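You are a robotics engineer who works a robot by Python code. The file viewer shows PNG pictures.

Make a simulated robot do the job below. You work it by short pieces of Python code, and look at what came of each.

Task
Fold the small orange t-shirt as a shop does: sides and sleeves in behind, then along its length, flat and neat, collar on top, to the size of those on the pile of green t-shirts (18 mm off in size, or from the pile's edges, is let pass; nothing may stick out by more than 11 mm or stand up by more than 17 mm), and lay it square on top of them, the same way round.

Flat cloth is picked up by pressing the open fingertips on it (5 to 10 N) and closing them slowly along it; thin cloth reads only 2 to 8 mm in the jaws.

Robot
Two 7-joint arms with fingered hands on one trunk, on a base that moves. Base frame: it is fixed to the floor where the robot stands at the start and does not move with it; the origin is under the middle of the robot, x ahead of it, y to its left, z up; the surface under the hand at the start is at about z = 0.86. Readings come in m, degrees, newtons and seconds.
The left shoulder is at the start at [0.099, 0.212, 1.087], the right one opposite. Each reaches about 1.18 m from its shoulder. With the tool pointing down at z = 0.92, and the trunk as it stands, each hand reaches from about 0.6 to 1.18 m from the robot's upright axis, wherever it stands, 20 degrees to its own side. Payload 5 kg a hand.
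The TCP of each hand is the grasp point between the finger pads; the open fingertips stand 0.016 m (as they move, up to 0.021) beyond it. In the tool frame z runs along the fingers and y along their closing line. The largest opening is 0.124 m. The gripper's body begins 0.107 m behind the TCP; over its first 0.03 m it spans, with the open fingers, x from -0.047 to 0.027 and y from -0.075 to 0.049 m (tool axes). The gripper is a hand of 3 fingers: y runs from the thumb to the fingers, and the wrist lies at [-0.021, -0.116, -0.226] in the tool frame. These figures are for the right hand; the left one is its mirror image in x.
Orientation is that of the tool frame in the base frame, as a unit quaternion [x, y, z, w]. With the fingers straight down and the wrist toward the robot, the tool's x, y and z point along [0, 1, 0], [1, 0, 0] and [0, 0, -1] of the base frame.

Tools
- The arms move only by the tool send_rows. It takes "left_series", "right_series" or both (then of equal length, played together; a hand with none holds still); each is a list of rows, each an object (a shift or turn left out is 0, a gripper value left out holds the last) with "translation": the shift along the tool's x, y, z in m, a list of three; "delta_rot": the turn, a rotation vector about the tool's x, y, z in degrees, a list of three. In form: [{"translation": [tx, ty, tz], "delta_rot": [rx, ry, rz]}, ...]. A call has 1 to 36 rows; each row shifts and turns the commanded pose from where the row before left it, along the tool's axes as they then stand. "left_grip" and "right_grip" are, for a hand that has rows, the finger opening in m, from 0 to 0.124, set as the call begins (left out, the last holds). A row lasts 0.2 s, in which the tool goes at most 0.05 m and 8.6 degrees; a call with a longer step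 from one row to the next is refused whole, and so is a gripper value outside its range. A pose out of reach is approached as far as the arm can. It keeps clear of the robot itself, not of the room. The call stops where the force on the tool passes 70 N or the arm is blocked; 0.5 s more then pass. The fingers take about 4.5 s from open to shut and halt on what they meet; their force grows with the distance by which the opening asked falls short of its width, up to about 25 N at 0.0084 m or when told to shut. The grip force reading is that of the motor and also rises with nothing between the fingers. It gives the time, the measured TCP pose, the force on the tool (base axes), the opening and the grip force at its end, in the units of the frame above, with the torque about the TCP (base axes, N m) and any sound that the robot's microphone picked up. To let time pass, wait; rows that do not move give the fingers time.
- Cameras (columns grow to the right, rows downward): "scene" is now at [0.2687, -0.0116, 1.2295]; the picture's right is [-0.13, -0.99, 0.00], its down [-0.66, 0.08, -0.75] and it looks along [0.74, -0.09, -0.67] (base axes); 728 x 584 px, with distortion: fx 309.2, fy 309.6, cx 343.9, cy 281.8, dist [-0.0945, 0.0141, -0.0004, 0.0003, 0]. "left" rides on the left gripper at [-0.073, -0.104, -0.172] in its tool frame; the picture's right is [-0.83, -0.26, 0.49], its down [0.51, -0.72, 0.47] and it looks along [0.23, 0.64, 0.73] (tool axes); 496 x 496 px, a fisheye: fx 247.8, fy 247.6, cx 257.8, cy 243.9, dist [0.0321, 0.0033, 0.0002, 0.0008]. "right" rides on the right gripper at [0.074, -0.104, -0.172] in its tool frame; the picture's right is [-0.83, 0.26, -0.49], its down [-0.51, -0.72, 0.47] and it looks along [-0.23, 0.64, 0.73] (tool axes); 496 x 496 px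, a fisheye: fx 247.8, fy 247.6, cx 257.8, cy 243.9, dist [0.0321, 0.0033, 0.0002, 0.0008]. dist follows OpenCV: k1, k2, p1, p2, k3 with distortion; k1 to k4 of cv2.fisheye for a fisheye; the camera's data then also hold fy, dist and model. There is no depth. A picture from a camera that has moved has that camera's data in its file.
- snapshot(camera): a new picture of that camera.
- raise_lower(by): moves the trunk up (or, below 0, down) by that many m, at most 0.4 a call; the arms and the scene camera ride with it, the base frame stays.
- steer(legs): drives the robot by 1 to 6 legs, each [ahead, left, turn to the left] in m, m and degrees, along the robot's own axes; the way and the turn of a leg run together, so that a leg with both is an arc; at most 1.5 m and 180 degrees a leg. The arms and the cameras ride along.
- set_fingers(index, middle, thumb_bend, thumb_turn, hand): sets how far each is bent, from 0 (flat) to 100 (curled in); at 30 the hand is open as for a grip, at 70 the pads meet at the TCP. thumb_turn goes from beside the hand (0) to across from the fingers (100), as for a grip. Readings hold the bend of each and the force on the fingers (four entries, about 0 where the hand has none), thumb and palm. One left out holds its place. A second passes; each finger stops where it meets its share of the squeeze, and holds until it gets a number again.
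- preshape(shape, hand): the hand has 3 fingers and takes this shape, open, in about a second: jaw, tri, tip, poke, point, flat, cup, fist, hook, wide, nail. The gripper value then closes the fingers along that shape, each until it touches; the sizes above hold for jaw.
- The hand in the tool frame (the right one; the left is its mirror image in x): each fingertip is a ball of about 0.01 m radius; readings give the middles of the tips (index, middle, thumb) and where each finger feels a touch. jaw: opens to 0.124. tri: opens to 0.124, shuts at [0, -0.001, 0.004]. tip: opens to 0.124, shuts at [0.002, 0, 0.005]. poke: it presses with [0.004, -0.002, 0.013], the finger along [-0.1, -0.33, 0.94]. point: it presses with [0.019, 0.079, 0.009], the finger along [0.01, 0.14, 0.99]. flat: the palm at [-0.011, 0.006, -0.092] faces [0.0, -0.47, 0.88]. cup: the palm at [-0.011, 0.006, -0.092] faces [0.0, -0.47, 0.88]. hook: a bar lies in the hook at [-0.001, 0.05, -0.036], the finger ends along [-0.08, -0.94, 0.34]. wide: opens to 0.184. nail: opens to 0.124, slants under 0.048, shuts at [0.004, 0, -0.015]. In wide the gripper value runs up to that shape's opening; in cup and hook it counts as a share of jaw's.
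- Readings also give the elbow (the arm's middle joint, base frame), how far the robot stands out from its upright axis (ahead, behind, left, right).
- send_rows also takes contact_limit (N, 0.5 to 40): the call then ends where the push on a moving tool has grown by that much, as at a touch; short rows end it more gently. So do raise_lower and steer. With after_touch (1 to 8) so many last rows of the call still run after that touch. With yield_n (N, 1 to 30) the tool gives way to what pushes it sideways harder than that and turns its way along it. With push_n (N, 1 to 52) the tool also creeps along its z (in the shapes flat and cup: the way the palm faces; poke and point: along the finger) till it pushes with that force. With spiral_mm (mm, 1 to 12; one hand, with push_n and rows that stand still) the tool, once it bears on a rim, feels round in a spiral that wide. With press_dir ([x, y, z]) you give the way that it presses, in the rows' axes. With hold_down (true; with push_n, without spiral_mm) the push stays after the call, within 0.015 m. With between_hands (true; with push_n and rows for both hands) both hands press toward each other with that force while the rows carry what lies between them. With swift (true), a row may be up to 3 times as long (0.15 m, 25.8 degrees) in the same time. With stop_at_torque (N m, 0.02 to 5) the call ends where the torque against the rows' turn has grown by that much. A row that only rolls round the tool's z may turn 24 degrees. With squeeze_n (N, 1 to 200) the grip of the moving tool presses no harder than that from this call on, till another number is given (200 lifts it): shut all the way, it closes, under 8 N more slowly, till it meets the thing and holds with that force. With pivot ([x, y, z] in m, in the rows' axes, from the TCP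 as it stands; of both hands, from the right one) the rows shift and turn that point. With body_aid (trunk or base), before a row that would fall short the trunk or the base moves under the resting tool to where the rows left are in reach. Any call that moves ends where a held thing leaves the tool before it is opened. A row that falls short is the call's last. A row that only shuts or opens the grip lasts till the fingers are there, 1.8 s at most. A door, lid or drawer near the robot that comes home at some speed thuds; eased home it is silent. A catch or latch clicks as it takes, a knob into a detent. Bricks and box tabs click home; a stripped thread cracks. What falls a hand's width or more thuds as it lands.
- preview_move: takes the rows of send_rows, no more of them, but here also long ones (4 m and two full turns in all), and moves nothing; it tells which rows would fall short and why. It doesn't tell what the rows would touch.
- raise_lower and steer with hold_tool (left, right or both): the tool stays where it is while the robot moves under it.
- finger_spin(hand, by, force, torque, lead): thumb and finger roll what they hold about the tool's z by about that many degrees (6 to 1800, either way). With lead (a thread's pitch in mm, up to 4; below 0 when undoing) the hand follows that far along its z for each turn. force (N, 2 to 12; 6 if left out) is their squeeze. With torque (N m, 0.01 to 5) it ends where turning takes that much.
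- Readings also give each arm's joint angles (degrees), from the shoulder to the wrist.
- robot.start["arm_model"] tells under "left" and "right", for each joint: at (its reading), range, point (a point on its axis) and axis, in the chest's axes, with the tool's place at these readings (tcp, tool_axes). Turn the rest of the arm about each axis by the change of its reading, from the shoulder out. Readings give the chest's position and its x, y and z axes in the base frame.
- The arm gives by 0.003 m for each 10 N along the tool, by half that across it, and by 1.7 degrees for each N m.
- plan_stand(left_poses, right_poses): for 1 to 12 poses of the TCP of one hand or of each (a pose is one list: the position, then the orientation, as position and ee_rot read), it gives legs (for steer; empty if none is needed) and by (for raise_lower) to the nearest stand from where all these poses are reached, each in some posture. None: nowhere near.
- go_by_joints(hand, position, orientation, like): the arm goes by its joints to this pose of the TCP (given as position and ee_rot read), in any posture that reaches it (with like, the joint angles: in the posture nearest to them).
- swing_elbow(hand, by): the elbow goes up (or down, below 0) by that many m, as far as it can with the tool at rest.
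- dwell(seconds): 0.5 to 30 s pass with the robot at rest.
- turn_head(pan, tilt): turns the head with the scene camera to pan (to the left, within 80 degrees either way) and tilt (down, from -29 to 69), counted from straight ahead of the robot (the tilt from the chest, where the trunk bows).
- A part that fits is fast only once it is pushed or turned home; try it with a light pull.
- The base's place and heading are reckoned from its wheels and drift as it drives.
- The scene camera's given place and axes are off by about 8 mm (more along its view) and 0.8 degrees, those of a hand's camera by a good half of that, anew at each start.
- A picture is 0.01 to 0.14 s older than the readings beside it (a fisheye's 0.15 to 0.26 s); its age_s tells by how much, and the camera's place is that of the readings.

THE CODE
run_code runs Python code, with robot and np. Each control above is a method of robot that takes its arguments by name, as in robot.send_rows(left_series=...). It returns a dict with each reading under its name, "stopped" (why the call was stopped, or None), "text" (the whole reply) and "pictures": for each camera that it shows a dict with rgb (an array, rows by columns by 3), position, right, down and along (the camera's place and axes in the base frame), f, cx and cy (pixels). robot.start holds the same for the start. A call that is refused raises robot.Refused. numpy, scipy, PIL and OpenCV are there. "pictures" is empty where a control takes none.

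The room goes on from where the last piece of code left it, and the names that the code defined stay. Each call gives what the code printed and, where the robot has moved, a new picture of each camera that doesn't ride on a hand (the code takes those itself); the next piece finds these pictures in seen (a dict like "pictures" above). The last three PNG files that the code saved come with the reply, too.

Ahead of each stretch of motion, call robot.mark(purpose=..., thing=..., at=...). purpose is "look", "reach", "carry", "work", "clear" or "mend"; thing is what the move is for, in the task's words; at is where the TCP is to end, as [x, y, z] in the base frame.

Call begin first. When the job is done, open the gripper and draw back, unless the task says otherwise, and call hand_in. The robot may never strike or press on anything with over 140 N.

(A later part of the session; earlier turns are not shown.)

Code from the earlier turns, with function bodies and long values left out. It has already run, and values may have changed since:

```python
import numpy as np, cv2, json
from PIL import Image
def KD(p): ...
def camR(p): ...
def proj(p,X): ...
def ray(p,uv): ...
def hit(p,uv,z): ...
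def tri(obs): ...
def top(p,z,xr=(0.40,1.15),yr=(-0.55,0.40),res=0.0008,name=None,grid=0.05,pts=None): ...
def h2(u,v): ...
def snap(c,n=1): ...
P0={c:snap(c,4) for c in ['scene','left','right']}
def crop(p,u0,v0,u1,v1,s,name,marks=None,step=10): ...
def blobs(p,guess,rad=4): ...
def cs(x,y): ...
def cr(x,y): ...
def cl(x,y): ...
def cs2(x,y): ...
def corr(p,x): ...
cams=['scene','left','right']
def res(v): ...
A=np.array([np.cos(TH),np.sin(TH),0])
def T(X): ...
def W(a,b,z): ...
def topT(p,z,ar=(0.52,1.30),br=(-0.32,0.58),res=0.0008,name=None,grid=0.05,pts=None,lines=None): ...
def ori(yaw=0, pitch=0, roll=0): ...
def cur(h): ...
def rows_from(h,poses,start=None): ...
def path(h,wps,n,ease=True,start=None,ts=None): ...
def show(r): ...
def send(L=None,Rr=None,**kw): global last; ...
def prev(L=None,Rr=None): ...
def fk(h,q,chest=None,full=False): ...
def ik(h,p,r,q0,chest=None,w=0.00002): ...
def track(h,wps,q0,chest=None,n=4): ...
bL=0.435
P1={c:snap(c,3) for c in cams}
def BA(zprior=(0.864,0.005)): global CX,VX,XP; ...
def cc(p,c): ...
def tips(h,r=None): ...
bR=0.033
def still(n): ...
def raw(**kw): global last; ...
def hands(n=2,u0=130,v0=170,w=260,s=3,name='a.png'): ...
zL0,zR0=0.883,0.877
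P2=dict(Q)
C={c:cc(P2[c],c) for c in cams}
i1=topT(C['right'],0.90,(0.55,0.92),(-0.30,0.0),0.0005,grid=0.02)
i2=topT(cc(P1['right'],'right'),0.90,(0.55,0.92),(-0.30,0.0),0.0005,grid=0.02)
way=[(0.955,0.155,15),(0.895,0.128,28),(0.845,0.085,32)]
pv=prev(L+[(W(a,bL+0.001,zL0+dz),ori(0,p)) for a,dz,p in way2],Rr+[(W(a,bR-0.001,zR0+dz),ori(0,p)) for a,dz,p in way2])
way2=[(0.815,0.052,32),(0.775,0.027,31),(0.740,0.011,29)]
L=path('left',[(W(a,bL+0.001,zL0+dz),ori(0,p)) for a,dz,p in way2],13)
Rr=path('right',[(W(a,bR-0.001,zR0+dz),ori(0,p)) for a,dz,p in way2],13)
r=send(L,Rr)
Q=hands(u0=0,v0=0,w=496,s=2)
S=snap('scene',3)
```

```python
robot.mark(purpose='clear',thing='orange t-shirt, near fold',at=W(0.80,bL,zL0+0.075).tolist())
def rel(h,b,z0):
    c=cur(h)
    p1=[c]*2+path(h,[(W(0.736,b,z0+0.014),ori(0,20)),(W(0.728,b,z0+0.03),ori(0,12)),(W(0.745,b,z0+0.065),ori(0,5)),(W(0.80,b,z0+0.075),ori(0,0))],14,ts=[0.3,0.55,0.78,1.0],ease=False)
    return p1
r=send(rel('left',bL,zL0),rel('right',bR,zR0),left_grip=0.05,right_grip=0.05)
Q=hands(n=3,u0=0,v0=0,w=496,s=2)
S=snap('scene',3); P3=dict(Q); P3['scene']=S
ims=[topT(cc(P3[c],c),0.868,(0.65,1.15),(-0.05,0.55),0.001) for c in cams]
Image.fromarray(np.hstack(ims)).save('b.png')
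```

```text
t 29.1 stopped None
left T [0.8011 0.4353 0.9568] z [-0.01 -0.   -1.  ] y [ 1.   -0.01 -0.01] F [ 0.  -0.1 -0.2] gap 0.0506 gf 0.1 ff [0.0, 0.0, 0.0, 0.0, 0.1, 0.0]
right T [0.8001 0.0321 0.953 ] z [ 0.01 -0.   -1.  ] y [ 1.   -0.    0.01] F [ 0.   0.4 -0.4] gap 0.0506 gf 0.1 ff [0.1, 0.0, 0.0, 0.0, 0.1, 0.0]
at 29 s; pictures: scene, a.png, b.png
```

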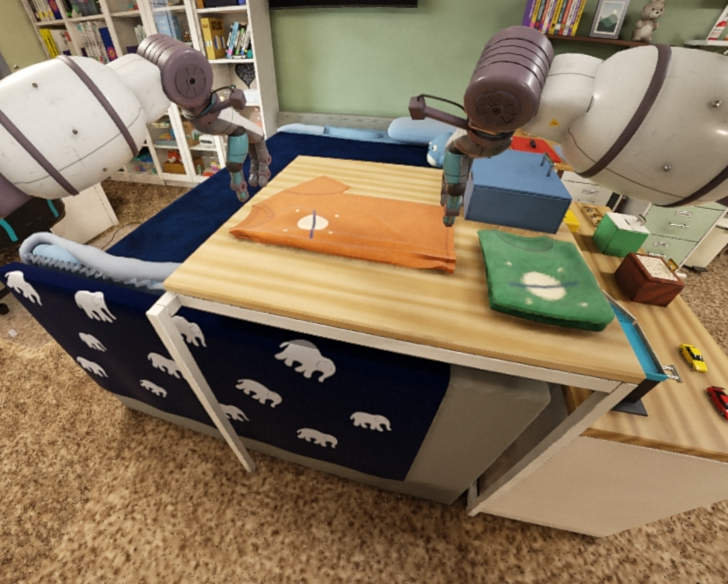

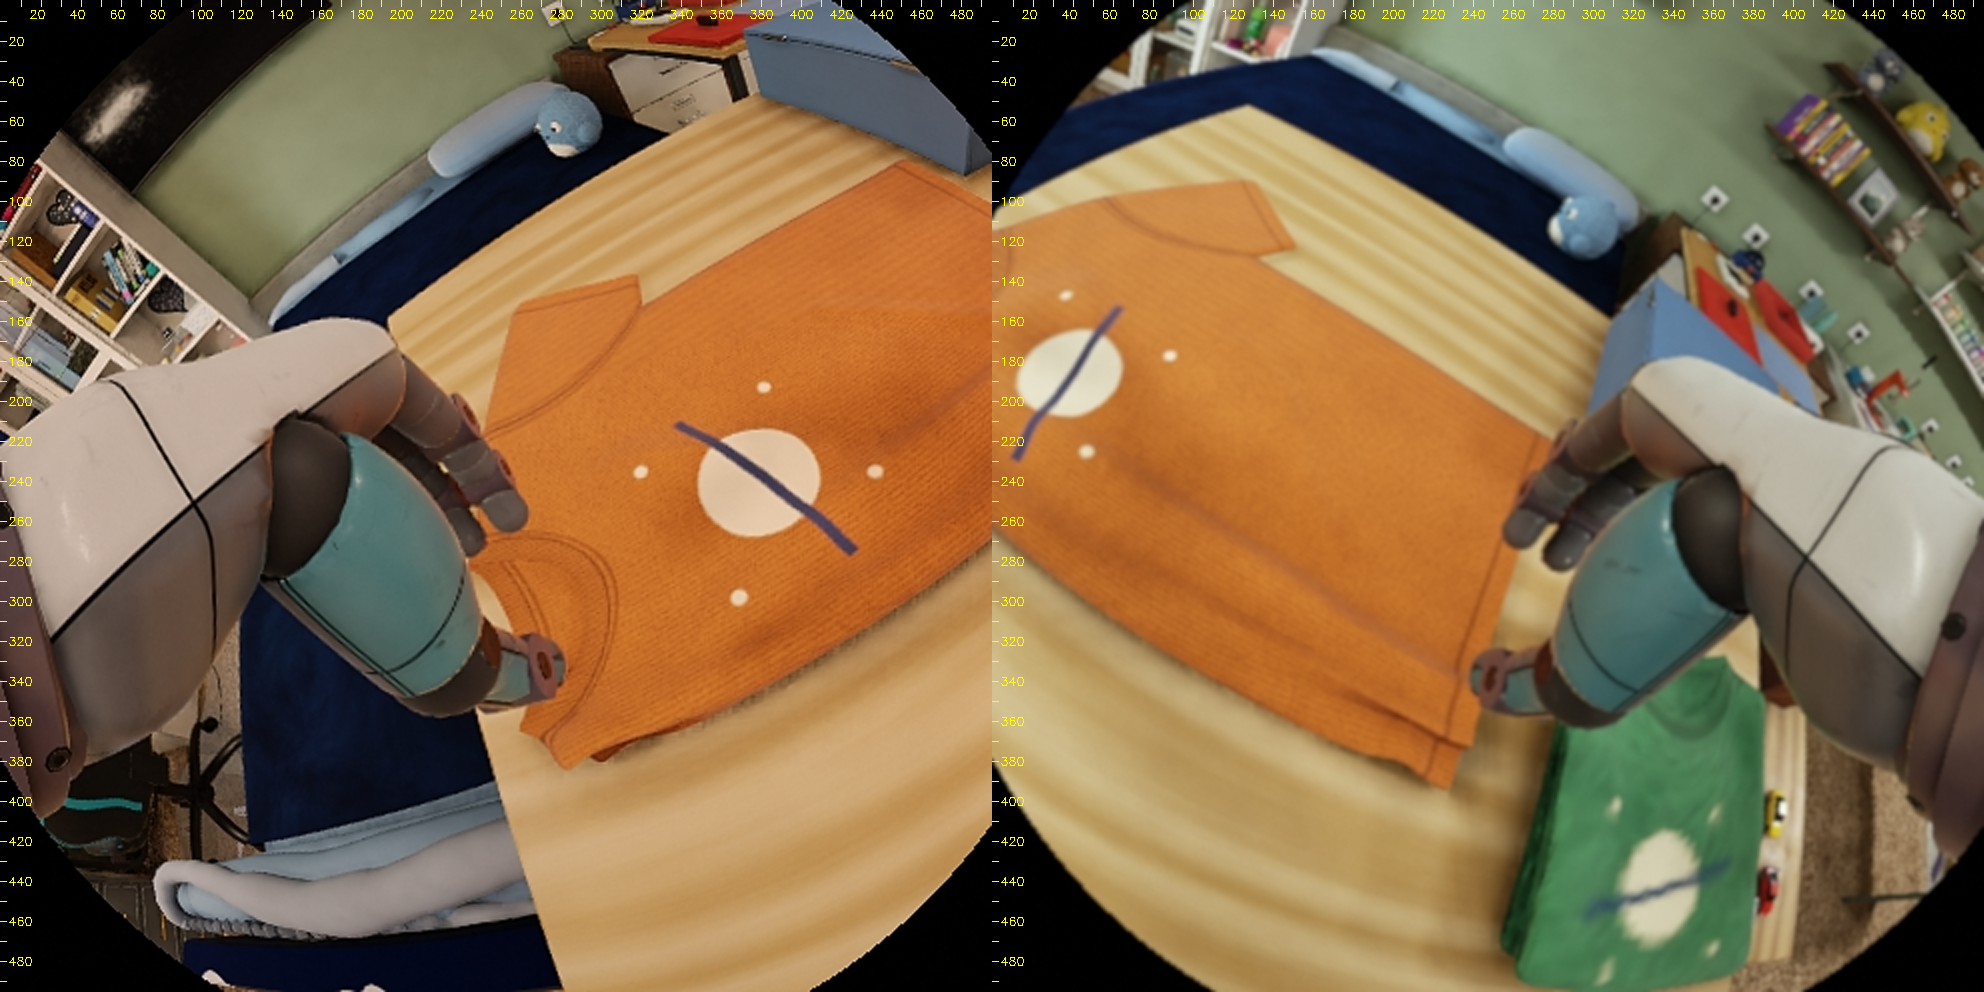

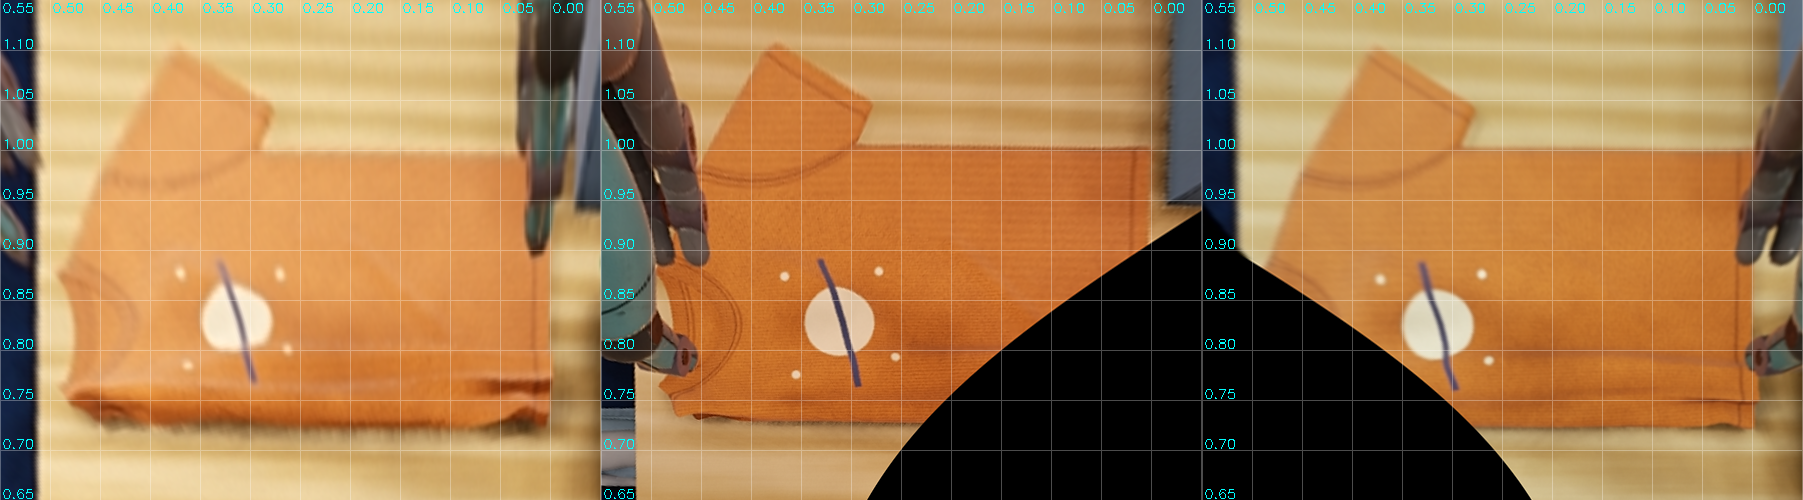

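```python
crop(P3['scene'],220,195,470,285,6,'a.png')
Image.fromarray(np.hstack([crop(P3['left'],245,310,385,400,6,None),crop(P3['right'],140,315,280,405,6,None)])).save('b.png')
C={c:cc(P3[c],c) for c in cams}
dl=blobs(P3['left'],[h2(739,597),h2(641,472),h2(764,387),h2(875,471)],7)
dr=blobs(P3['right'],[h2(1066-992,295),h2(1170-992,356),h2(1087-992,451)],7)
ds=blobs(P3['scene'],proj(C['scene'],hit(C['left'],dl,0.872)),4)
for i in range(4):
    o=[(C['left'],dl[i]),(C['scene'],ds[i])]+([(C['right'],dr[i-1])] if i else [])
    X,e=tri(o); print(i+1,T(X).round(4),e)
```

```text
1 [0.773  0.3561 0.8768] [array([-0.2,  0.3]), array([ 0.1, -0.1])]
2 [0.8686 0.3667 0.8736] [array([0.6, 0.9]), array([-0.2, -0.2]), array([ 0.7, -0.6])]
3 [0.8789 0.2718 0.8663] [array([0.7, 0.6]), array([-0.2,  0. ]), array([ 0.7, -0.8])]
4 [0.789  0.2594 0.8761] [array([1.1, 1.1]), array([-0.2,  0.1]), array([ 0.8, -1.5])]
at 29 s; pictures: a.png, b.png
```

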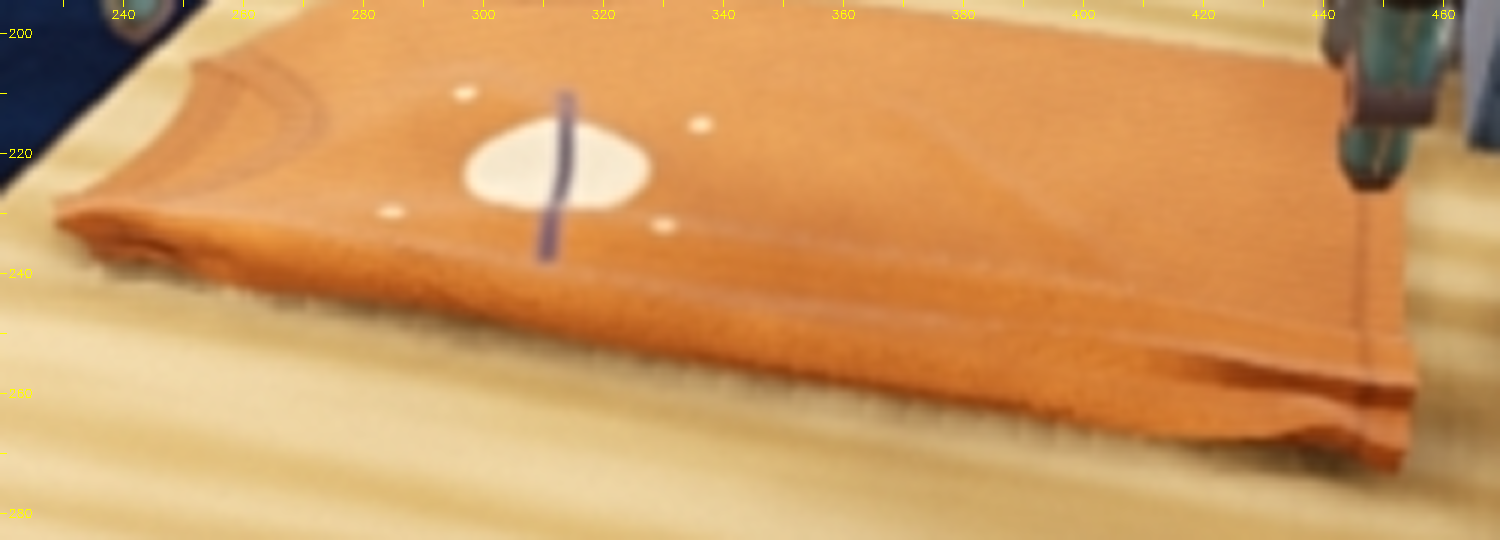

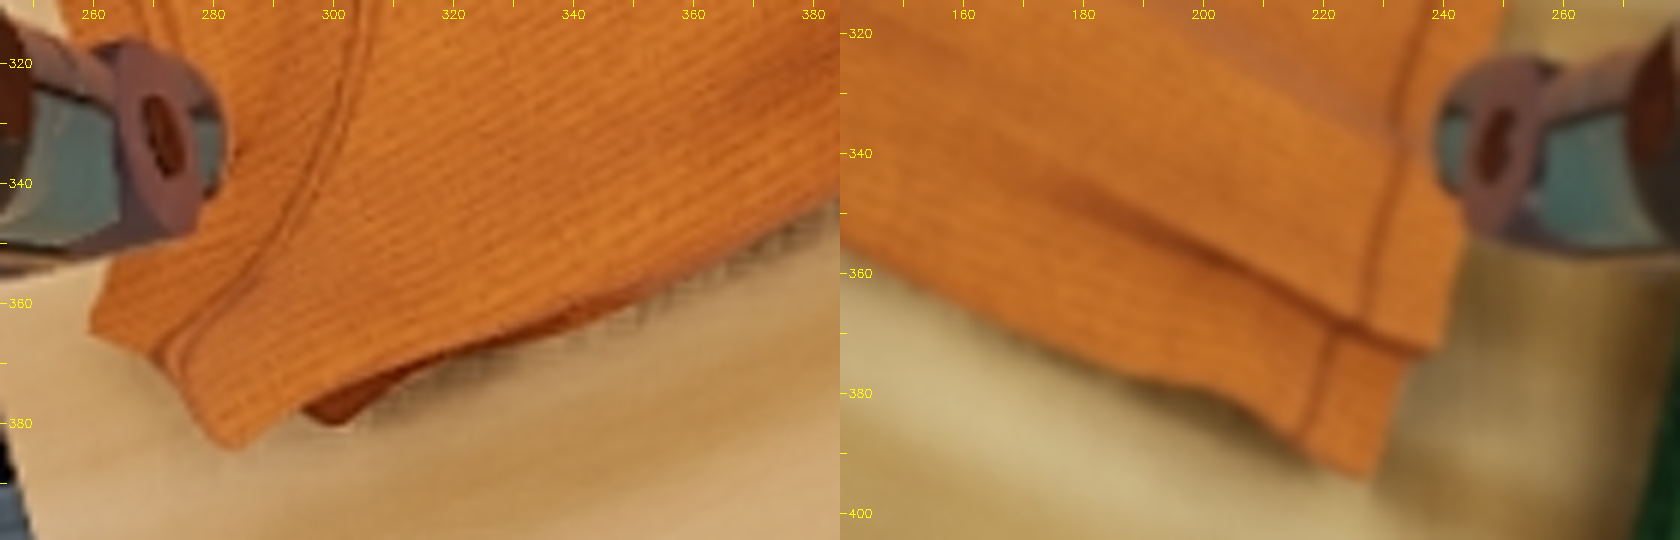

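```python
for k,o in {'sh up':[('left',(283,384)),('scene',(228.7,231.8))],'neckN':[('left',(259.5,364)),('scene',(228.7,228))],'sh low':[('left',(300,380)),('scene',(235,238))],'hem pleat':[('right',(239.5,372.5)),('scene',(455.2,258.7))],'hem low':[('right',(227,394.5)),('scene',(452.5,272.5))],'hem mid':[('right',(234,374)),('scene',(454,262))],
 'line end':[('left',h2(853,552)),('right',h2(1016-992,459)),('scene',(310.5,238))]}.items():
    X,e=tri([(C[c],uv) for c,uv in o]); print(k,T(X).round(4),e)
i1=topT(C['left'],0.872,(0.68,1.12),(0.15,0.53),0.0005,grid=0.02); i2=topT(C['right'],0.872,(0.68,1.12),(-0.04,0.34),0.0005,grid=0.02)
Image.fromarray(np.hstack([i1,i2])).save('b.png')
```

```text
sh up [0.7328 0.4694 0.8783] [array([-0.3,  0.3]), array([0.2, 0. ])]
neckN [0.766  0.4938 0.8648] [array([ 0.2, -0.1]), array([-0.1, -0. ])]
sh low [0.7316 0.4559 0.8655] [array([-0.5,  0.6]), array([0.4, 0. ])]
hem pleat [0.7462 0.0023 0.887 ] [array([-1.1, -0.1]), array([ 0.6, -0.2])]
hem low [0.721  0.0036 0.8737] [array([-1.8, -0.3]), array([ 1.1, -0.3])]
hem mid [0.7441 0.0039 0.8802] [array([-0.2, -0. ]), array([ 0.1, -0. ])]
line end [0.7617 0.2941 0.8718] [array([1.1, 0.8]), array([ 0.6, -1.6]), array([-0.1,  0.3])]
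at 29 s; pictures: b.png
```

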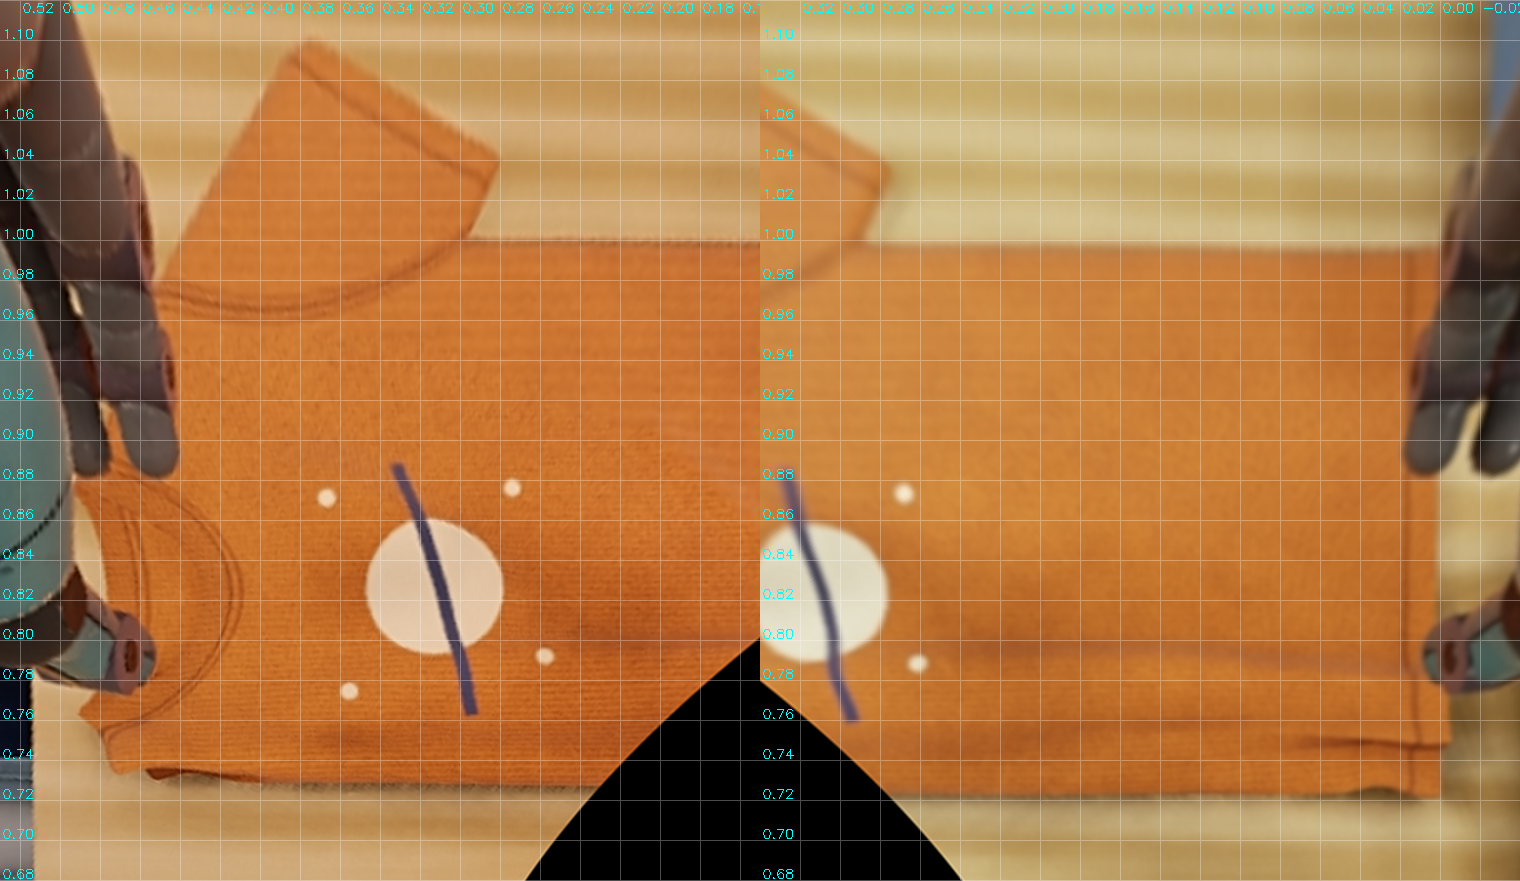

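```python
d=ray(cc(P0['scene'],'scene'),[(474.3,184.5)])[0]; c0=cc(P0['scene'],'scene')['position']; t=(0.9476-c0@A)/(d@A); print('box top corner',T(c0+t*d).round(3))
aF=0.9195; bL=0.433; bR=0.040
robot.mark(purpose='reach',thing='orange t-shirt, far side fold line',at=W(aF,bL,zL0).tolist())
r=send(path('left',[(W(aF-0.025,bL,zL0+0.055),ori()),(W(aF,bL,zL0+0.025),ori()),(W(aF,bL,zL0+0.002),ori())],11),
       path('right',[(W(aF-0.025,bR,zR0+0.055),ori()),(W(aF,bR,zR0+0.025),ori()),(W(aF,bR,zR0+0.002),ori())],11),left_grip=0.042,right_grip=0.042)
r=raw(left_series=still(5),right_series=still(5),push_n=7)
Q=hands(u0=0,v0=0,w=496,s=2)
print(T(tips('left')).round(4),T(tips('right')).round(4))
```

```text
box top corner [ 0.948 -0.027  0.951]
t 31.9 stopped None
left T [0.9198 0.4332 0.8853] z [-0.    0.01 -1.  ] y [ 1.  0. -0.] F [0.  0.  0.1] gap 0.0413 gf 0.0 ff [0.0, 0.1, 0.0, 0.1, 0.0, 0.0]
right T [0.9191 0.04   0.8785] z [ 0. -0. -1.] y [ 1. -0.  0.] F [-0.1  0.3  0.2] gap 0.041 gf 0.1 ff [0.0, 0.1, 0.0, 0.0, 0.0, 0.1]
t 33.2 stopped None
left T [0.9191 0.4329 0.8806] z [ 0.01  0.01 -1.  ] y [1.   0.   0.01] F [0.7 0.2 5.9] gap 0.0435 gf 0.0 ff [0.0, 0.0, 0.0, 0.0, 0.0, 0.0]
right T [0.9184 0.0401 0.8743] z [ 0.  0. -1.] y [ 1. -0.  0.] F [0.6 0.3 6.9] gap 0.0435 gf 0.0 ff [0.1, 0.0, 0.0, 0.0, 0.1, 0.1]
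[[0.9501 0.4245 0.8771]
 [0.9504 0.4484 0.8771]
 [0.8873 0.4324 0.8779]] [[0.9498 0.0477 0.8694]
 [0.9495 0.0259 0.8702]
 [0.8867 0.0403 0.8718]]
at 33 s; pictures: scene, a.png
```

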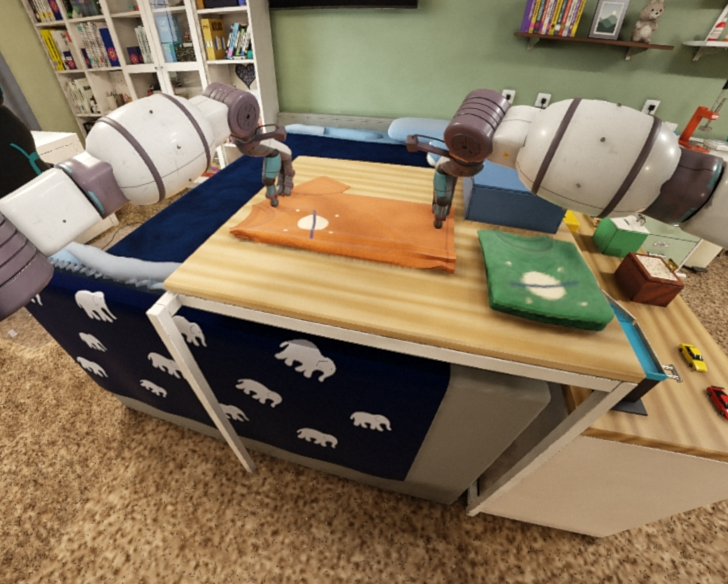

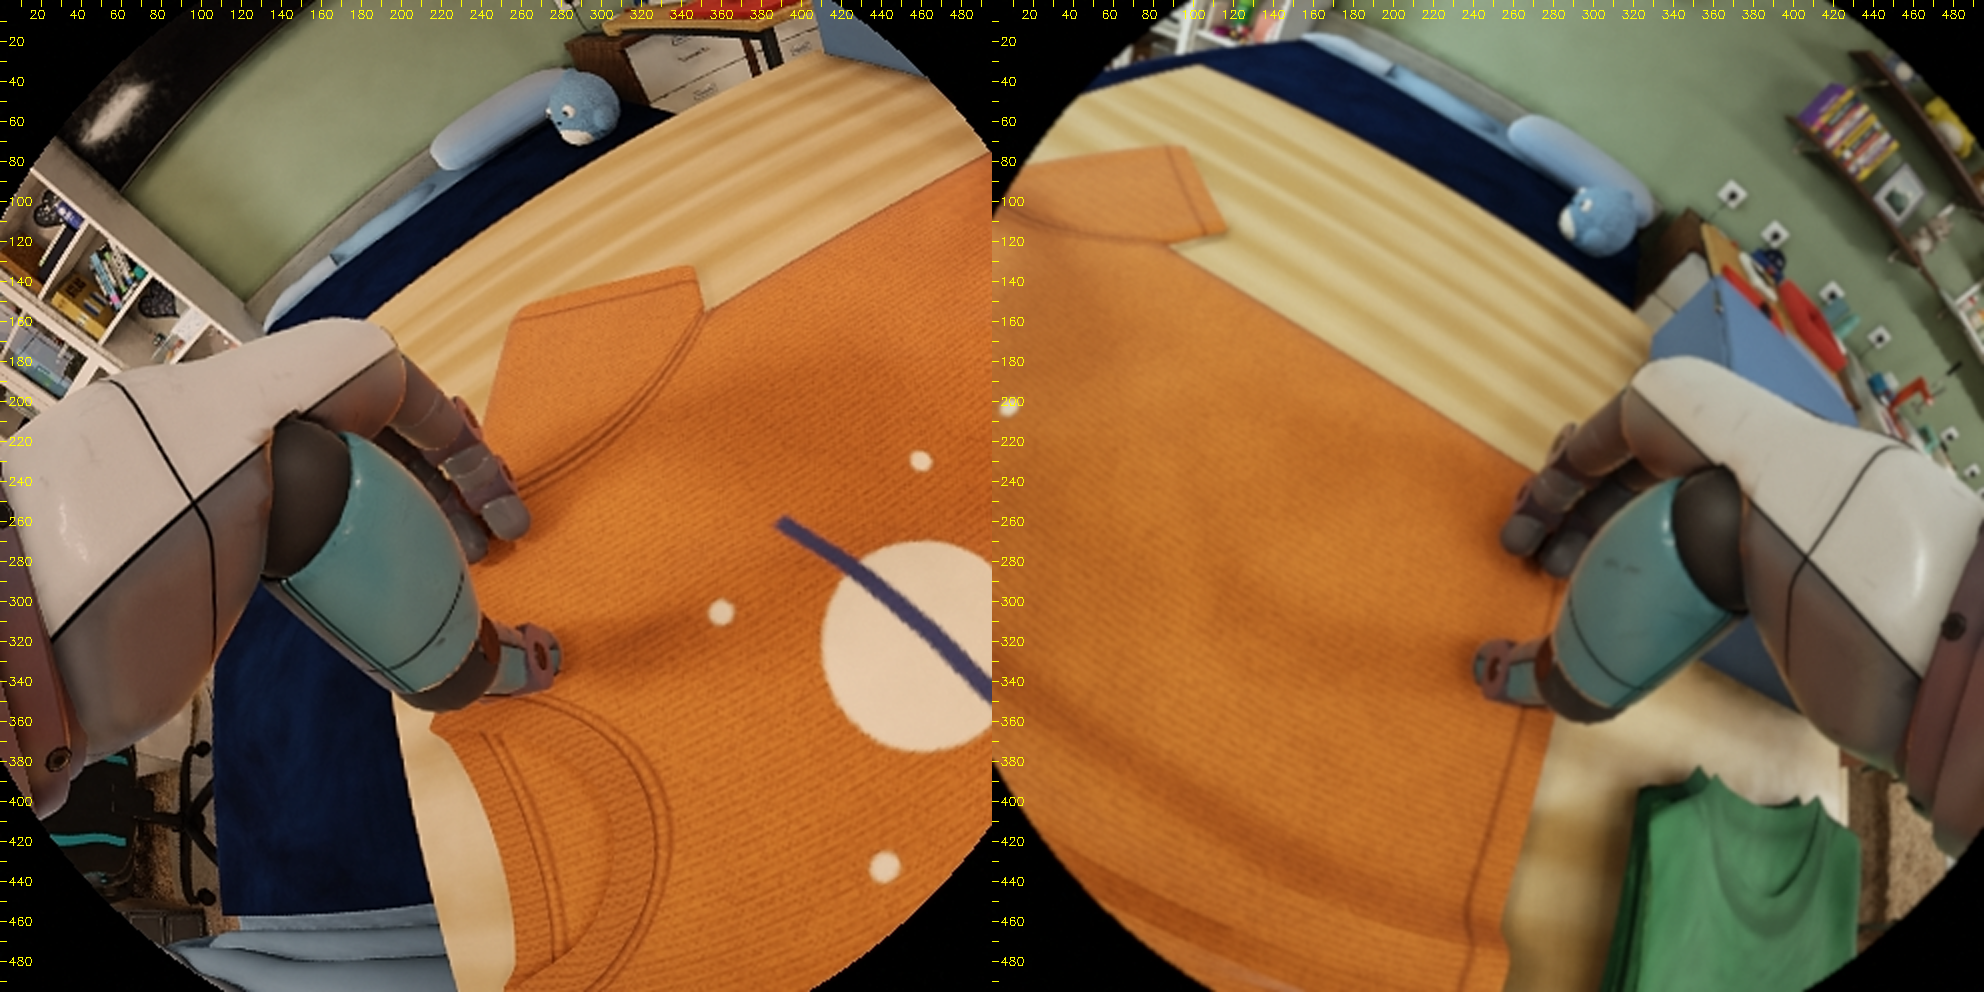

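```python
robot.mark(purpose='work',thing='orange t-shirt, pinch the far fold line',at=W(aF,bL,0.881).tolist())
r=raw(left_series=still(10),right_series=still(10),push_n=7,left_grip=0.0,right_grip=0.0)
print(r['left_fingertips'],r['right_fingertips'])
Q=hands(u0=0,v0=0,w=496,s=2)
S=snap('scene',3); topT(cc(S,'scene'),0.870,(0.65,1.15),(-0.05,0.55),0.0005,name='b.png')
```

```text
t 37.4 stopped None
left T [0.9192 0.4331 0.8814] z [ 0.01  0.01 -1.  ] y [1.   0.   0.01] F [-0.2 -0.2  6.4] gap 0.0 gf 25.1 ff [0.1, 0.1, 0.0, 0.0, 0.1, 0.0]
right T [0.9176 0.0411 0.8743] z [ 0.  0. -1.] y [ 1. -0.  0.] F [-0.4  1.6  6.4] gap 0.0 gf 25.7 ff [0.0, 0.0, 0.1, 0.1, 0.0, 0.0]
[[-0.0118, 0.0049, 0.0061], [0.0148, 0.0054, 0.0051], [0.0003, -0.0114, 0.0051]] [[0.0069, 0.0042, 0.0052], [-0.0152, 0.0036, 0.0045], [-0.0018, -0.0136, 0.0043]]
at 37 s; pictures: scene, a.png, b.png
```

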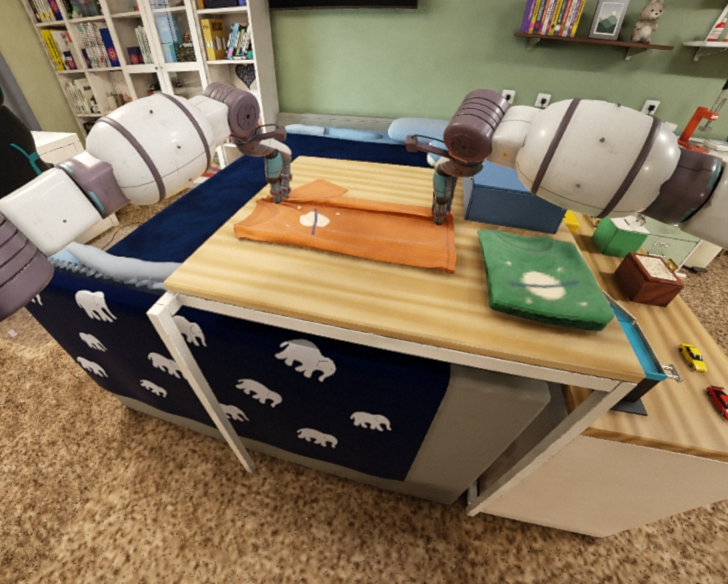

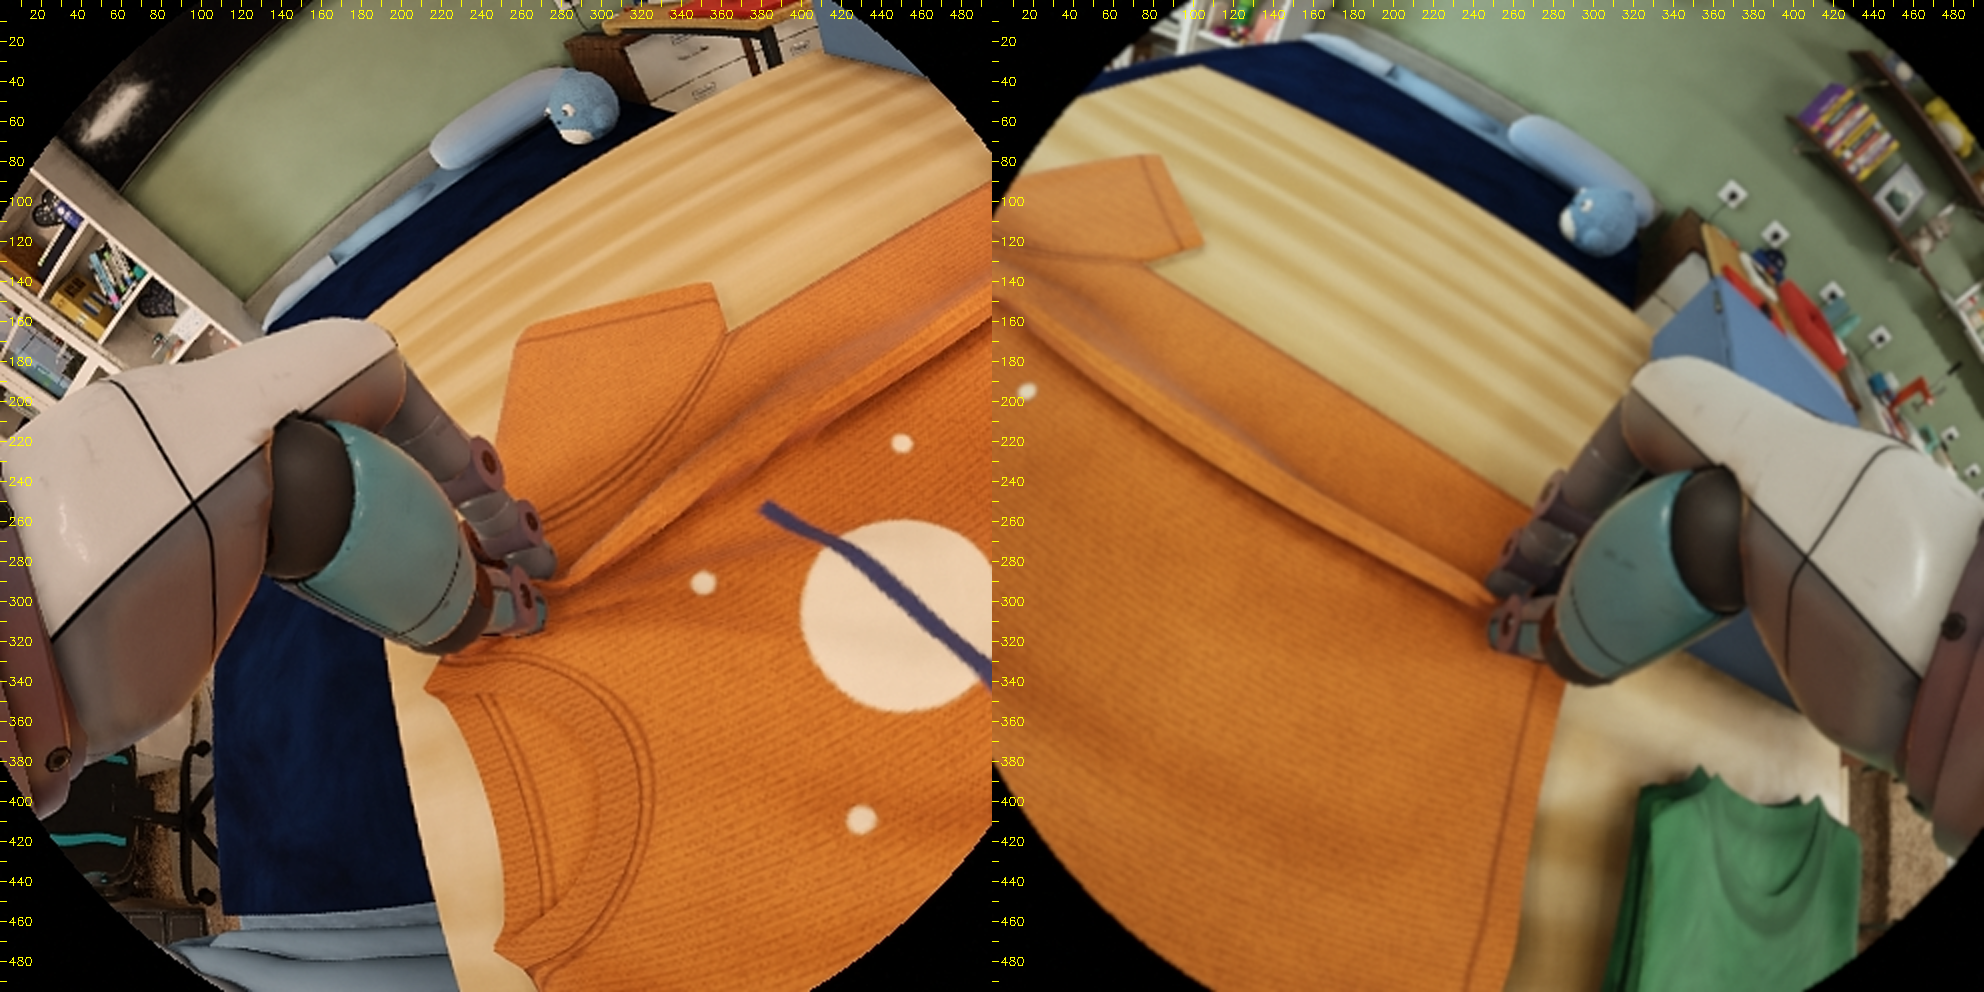

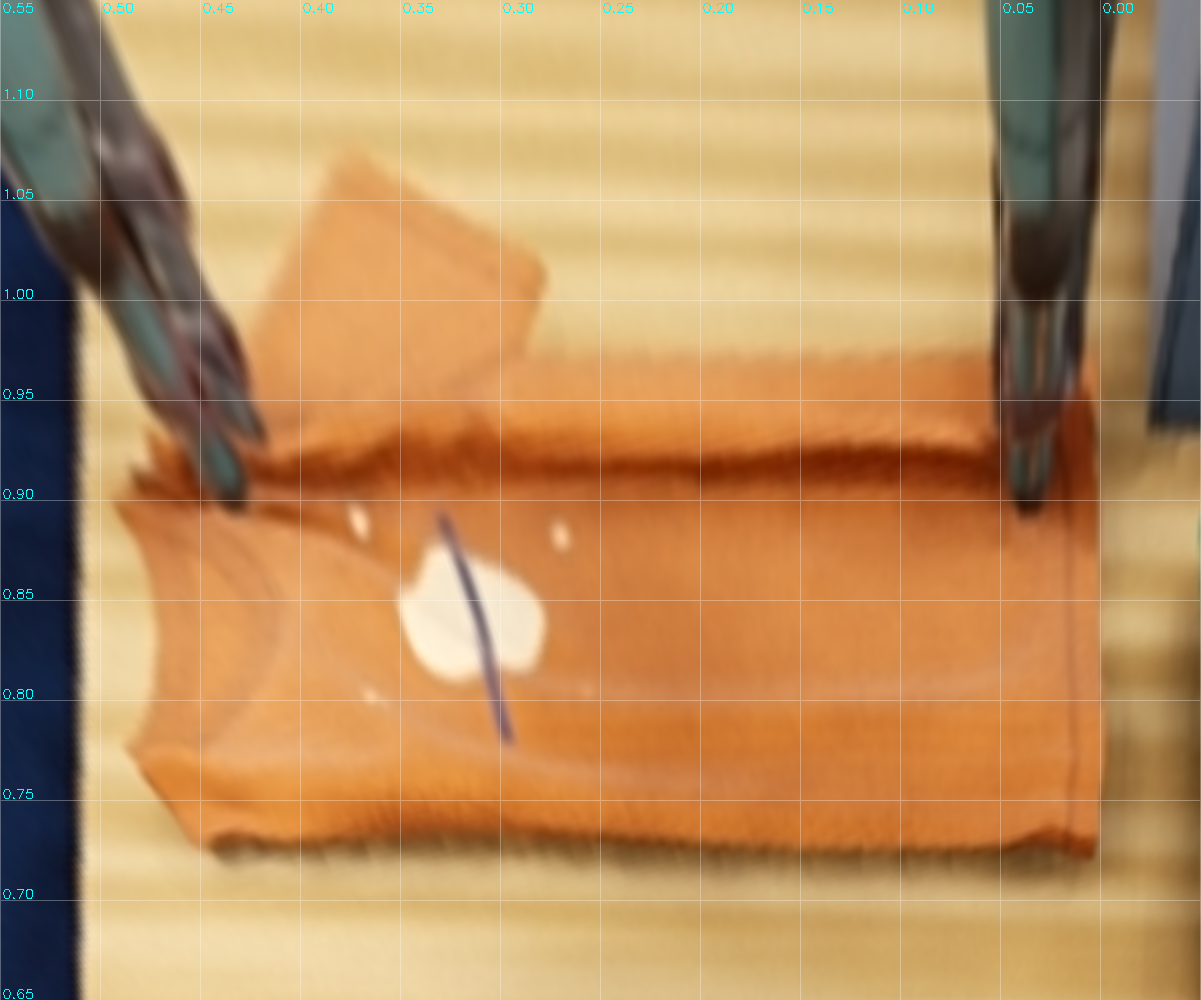

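```python
robot.mark(purpose='work',thing='orange t-shirt, fold the far side and sleeve under',at=W(0.735,bL,zL0+0.165).tolist())
bR=0.041
way=[(0.905,0.022,0),(0.84,0.09,-8),(0.735,0.168,-20)]
L=path('left',[(W(a,bL,zL0+dz),ori(0,p)) for a,dz,p in way],18); Rr=path('right',[(W(a,bR,zR0+dz),ori(0,p)) for a,dz,p in way],18)
way2=[(0.75,0.14,-28),(0.82,0.085,-30),(0.913,0.012,-28)]
pv=prev(L+[(W(a,bL,zL0+dz),ori(0,p)) for a,dz,p in way2],Rr+[(W(a,bR,zR0+dz),ori(0,p)) for a,dz,p in way2])
if 'short' not in pv['text']:
    r=send(L,Rr); print(r['left_joint angles'],r['right_joint angles'],r['left_elbow'],r['right_elbow'])
    Q=hands(u0=0,v0=0,w=496,s=2)
    S=snap('scene',3); crop(S,180,100,500,300,4,'b.png')
```

```text
left hand would fall short: row 21 (row 21: the arm is stretched; short by 0.017 m and 0.0 degrees; the last pose is in reach with the trunk moved by -0.1 m; with body_aid the robot looks for a place from which the rows are in reach)
left fingertips at the last pose, as now bent (base frame): [[1.006, 0.044, 0.882], [1.017, 0.069, 0.883], [0.997, 0.061, 0.891]]
right fingertips at the last pose, as now bent (base frame): [[0.866, -0.302, 0.878], [0.858, -0.323, 0.879], [0.849, -0.304, 0.887]]
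at 37 s; pictures: scene
```

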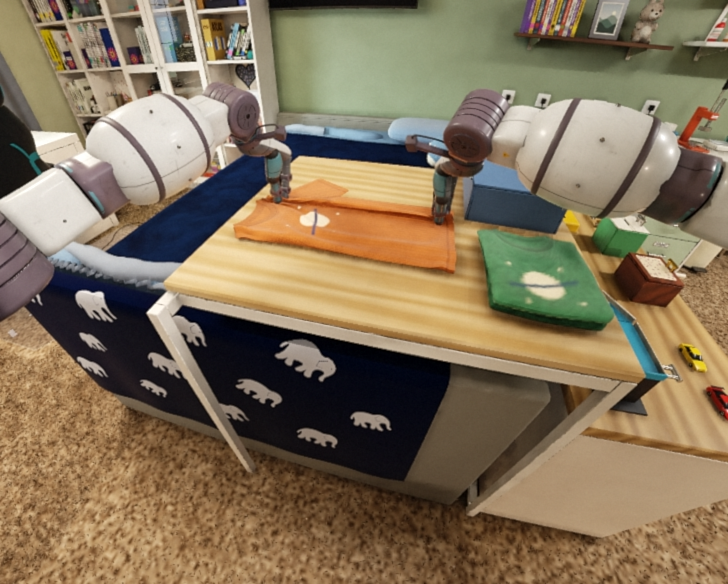

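```python
way2=[(0.75,0.14,-28),(0.82,0.085,-30),(0.865,0.045,-26),(0.913,0.010,-18)]
pv=prev(L+[(W(a,bL,zL0+dz),ori(0,p)) for a,dz,p in way2],Rr+[(W(a,bR,zR0+dz),ori(0,p)) for a,dz,p in way2])
if 'short' not in pv['text']:
    r=send(L,Rr); print(r['left_joint angles'],r['right_joint angles'],r['left_elbow'],r['right_elbow'])
    Q=hands(u0=0,v0=0,w=496,s=2)
    S=snap('scene',3); crop(S,180,100,500,300,4,'b.png')
```

```text
every row is in reach
left fingertips at the last pose, as now bent (base frame): [[1.008, 0.044, 0.88], [1.018, 0.069, 0.881], [0.997, 0.061, 0.886]]
right fingertips at the last pose, as now bent (base frame): [[0.867, -0.303, 0.876], [0.859, -0.323, 0.877], [0.848, -0.304, 0.883]]
t 41.4 stopped None
left T [0.7355 0.433  1.0467] z [-0.34 -0.   -0.94] y [ 0.94  0.   -0.34] F [ 0.4 -0.2 -0.5] gap 0.0 gf 24.6 ff [0.0, 0.0, 0.1, 0.0, 0.1, 0.0]
right T [0.7371 0.0401 1.041 ] z [-0.34 -0.   -0.94] y [ 0.94 -0.   -0.34] F [ 0.1  0.7 -0.2] gap 0.0 gf 25.7 ff [0.1, 0.0, 0.1, 0.0, 0.0, 0.1]
[130.7, 31.6, -70.5, 78.7, 82.4, -96.6, 23.9] [134.7, 53.8, -75.1, 107.9, -95.2, 105.3, -106.1] [0.522, 0.4331, 1.132] [0.405, -0.5769, 1.142]
at 43 s; pictures: scene, a.png, b.png
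```

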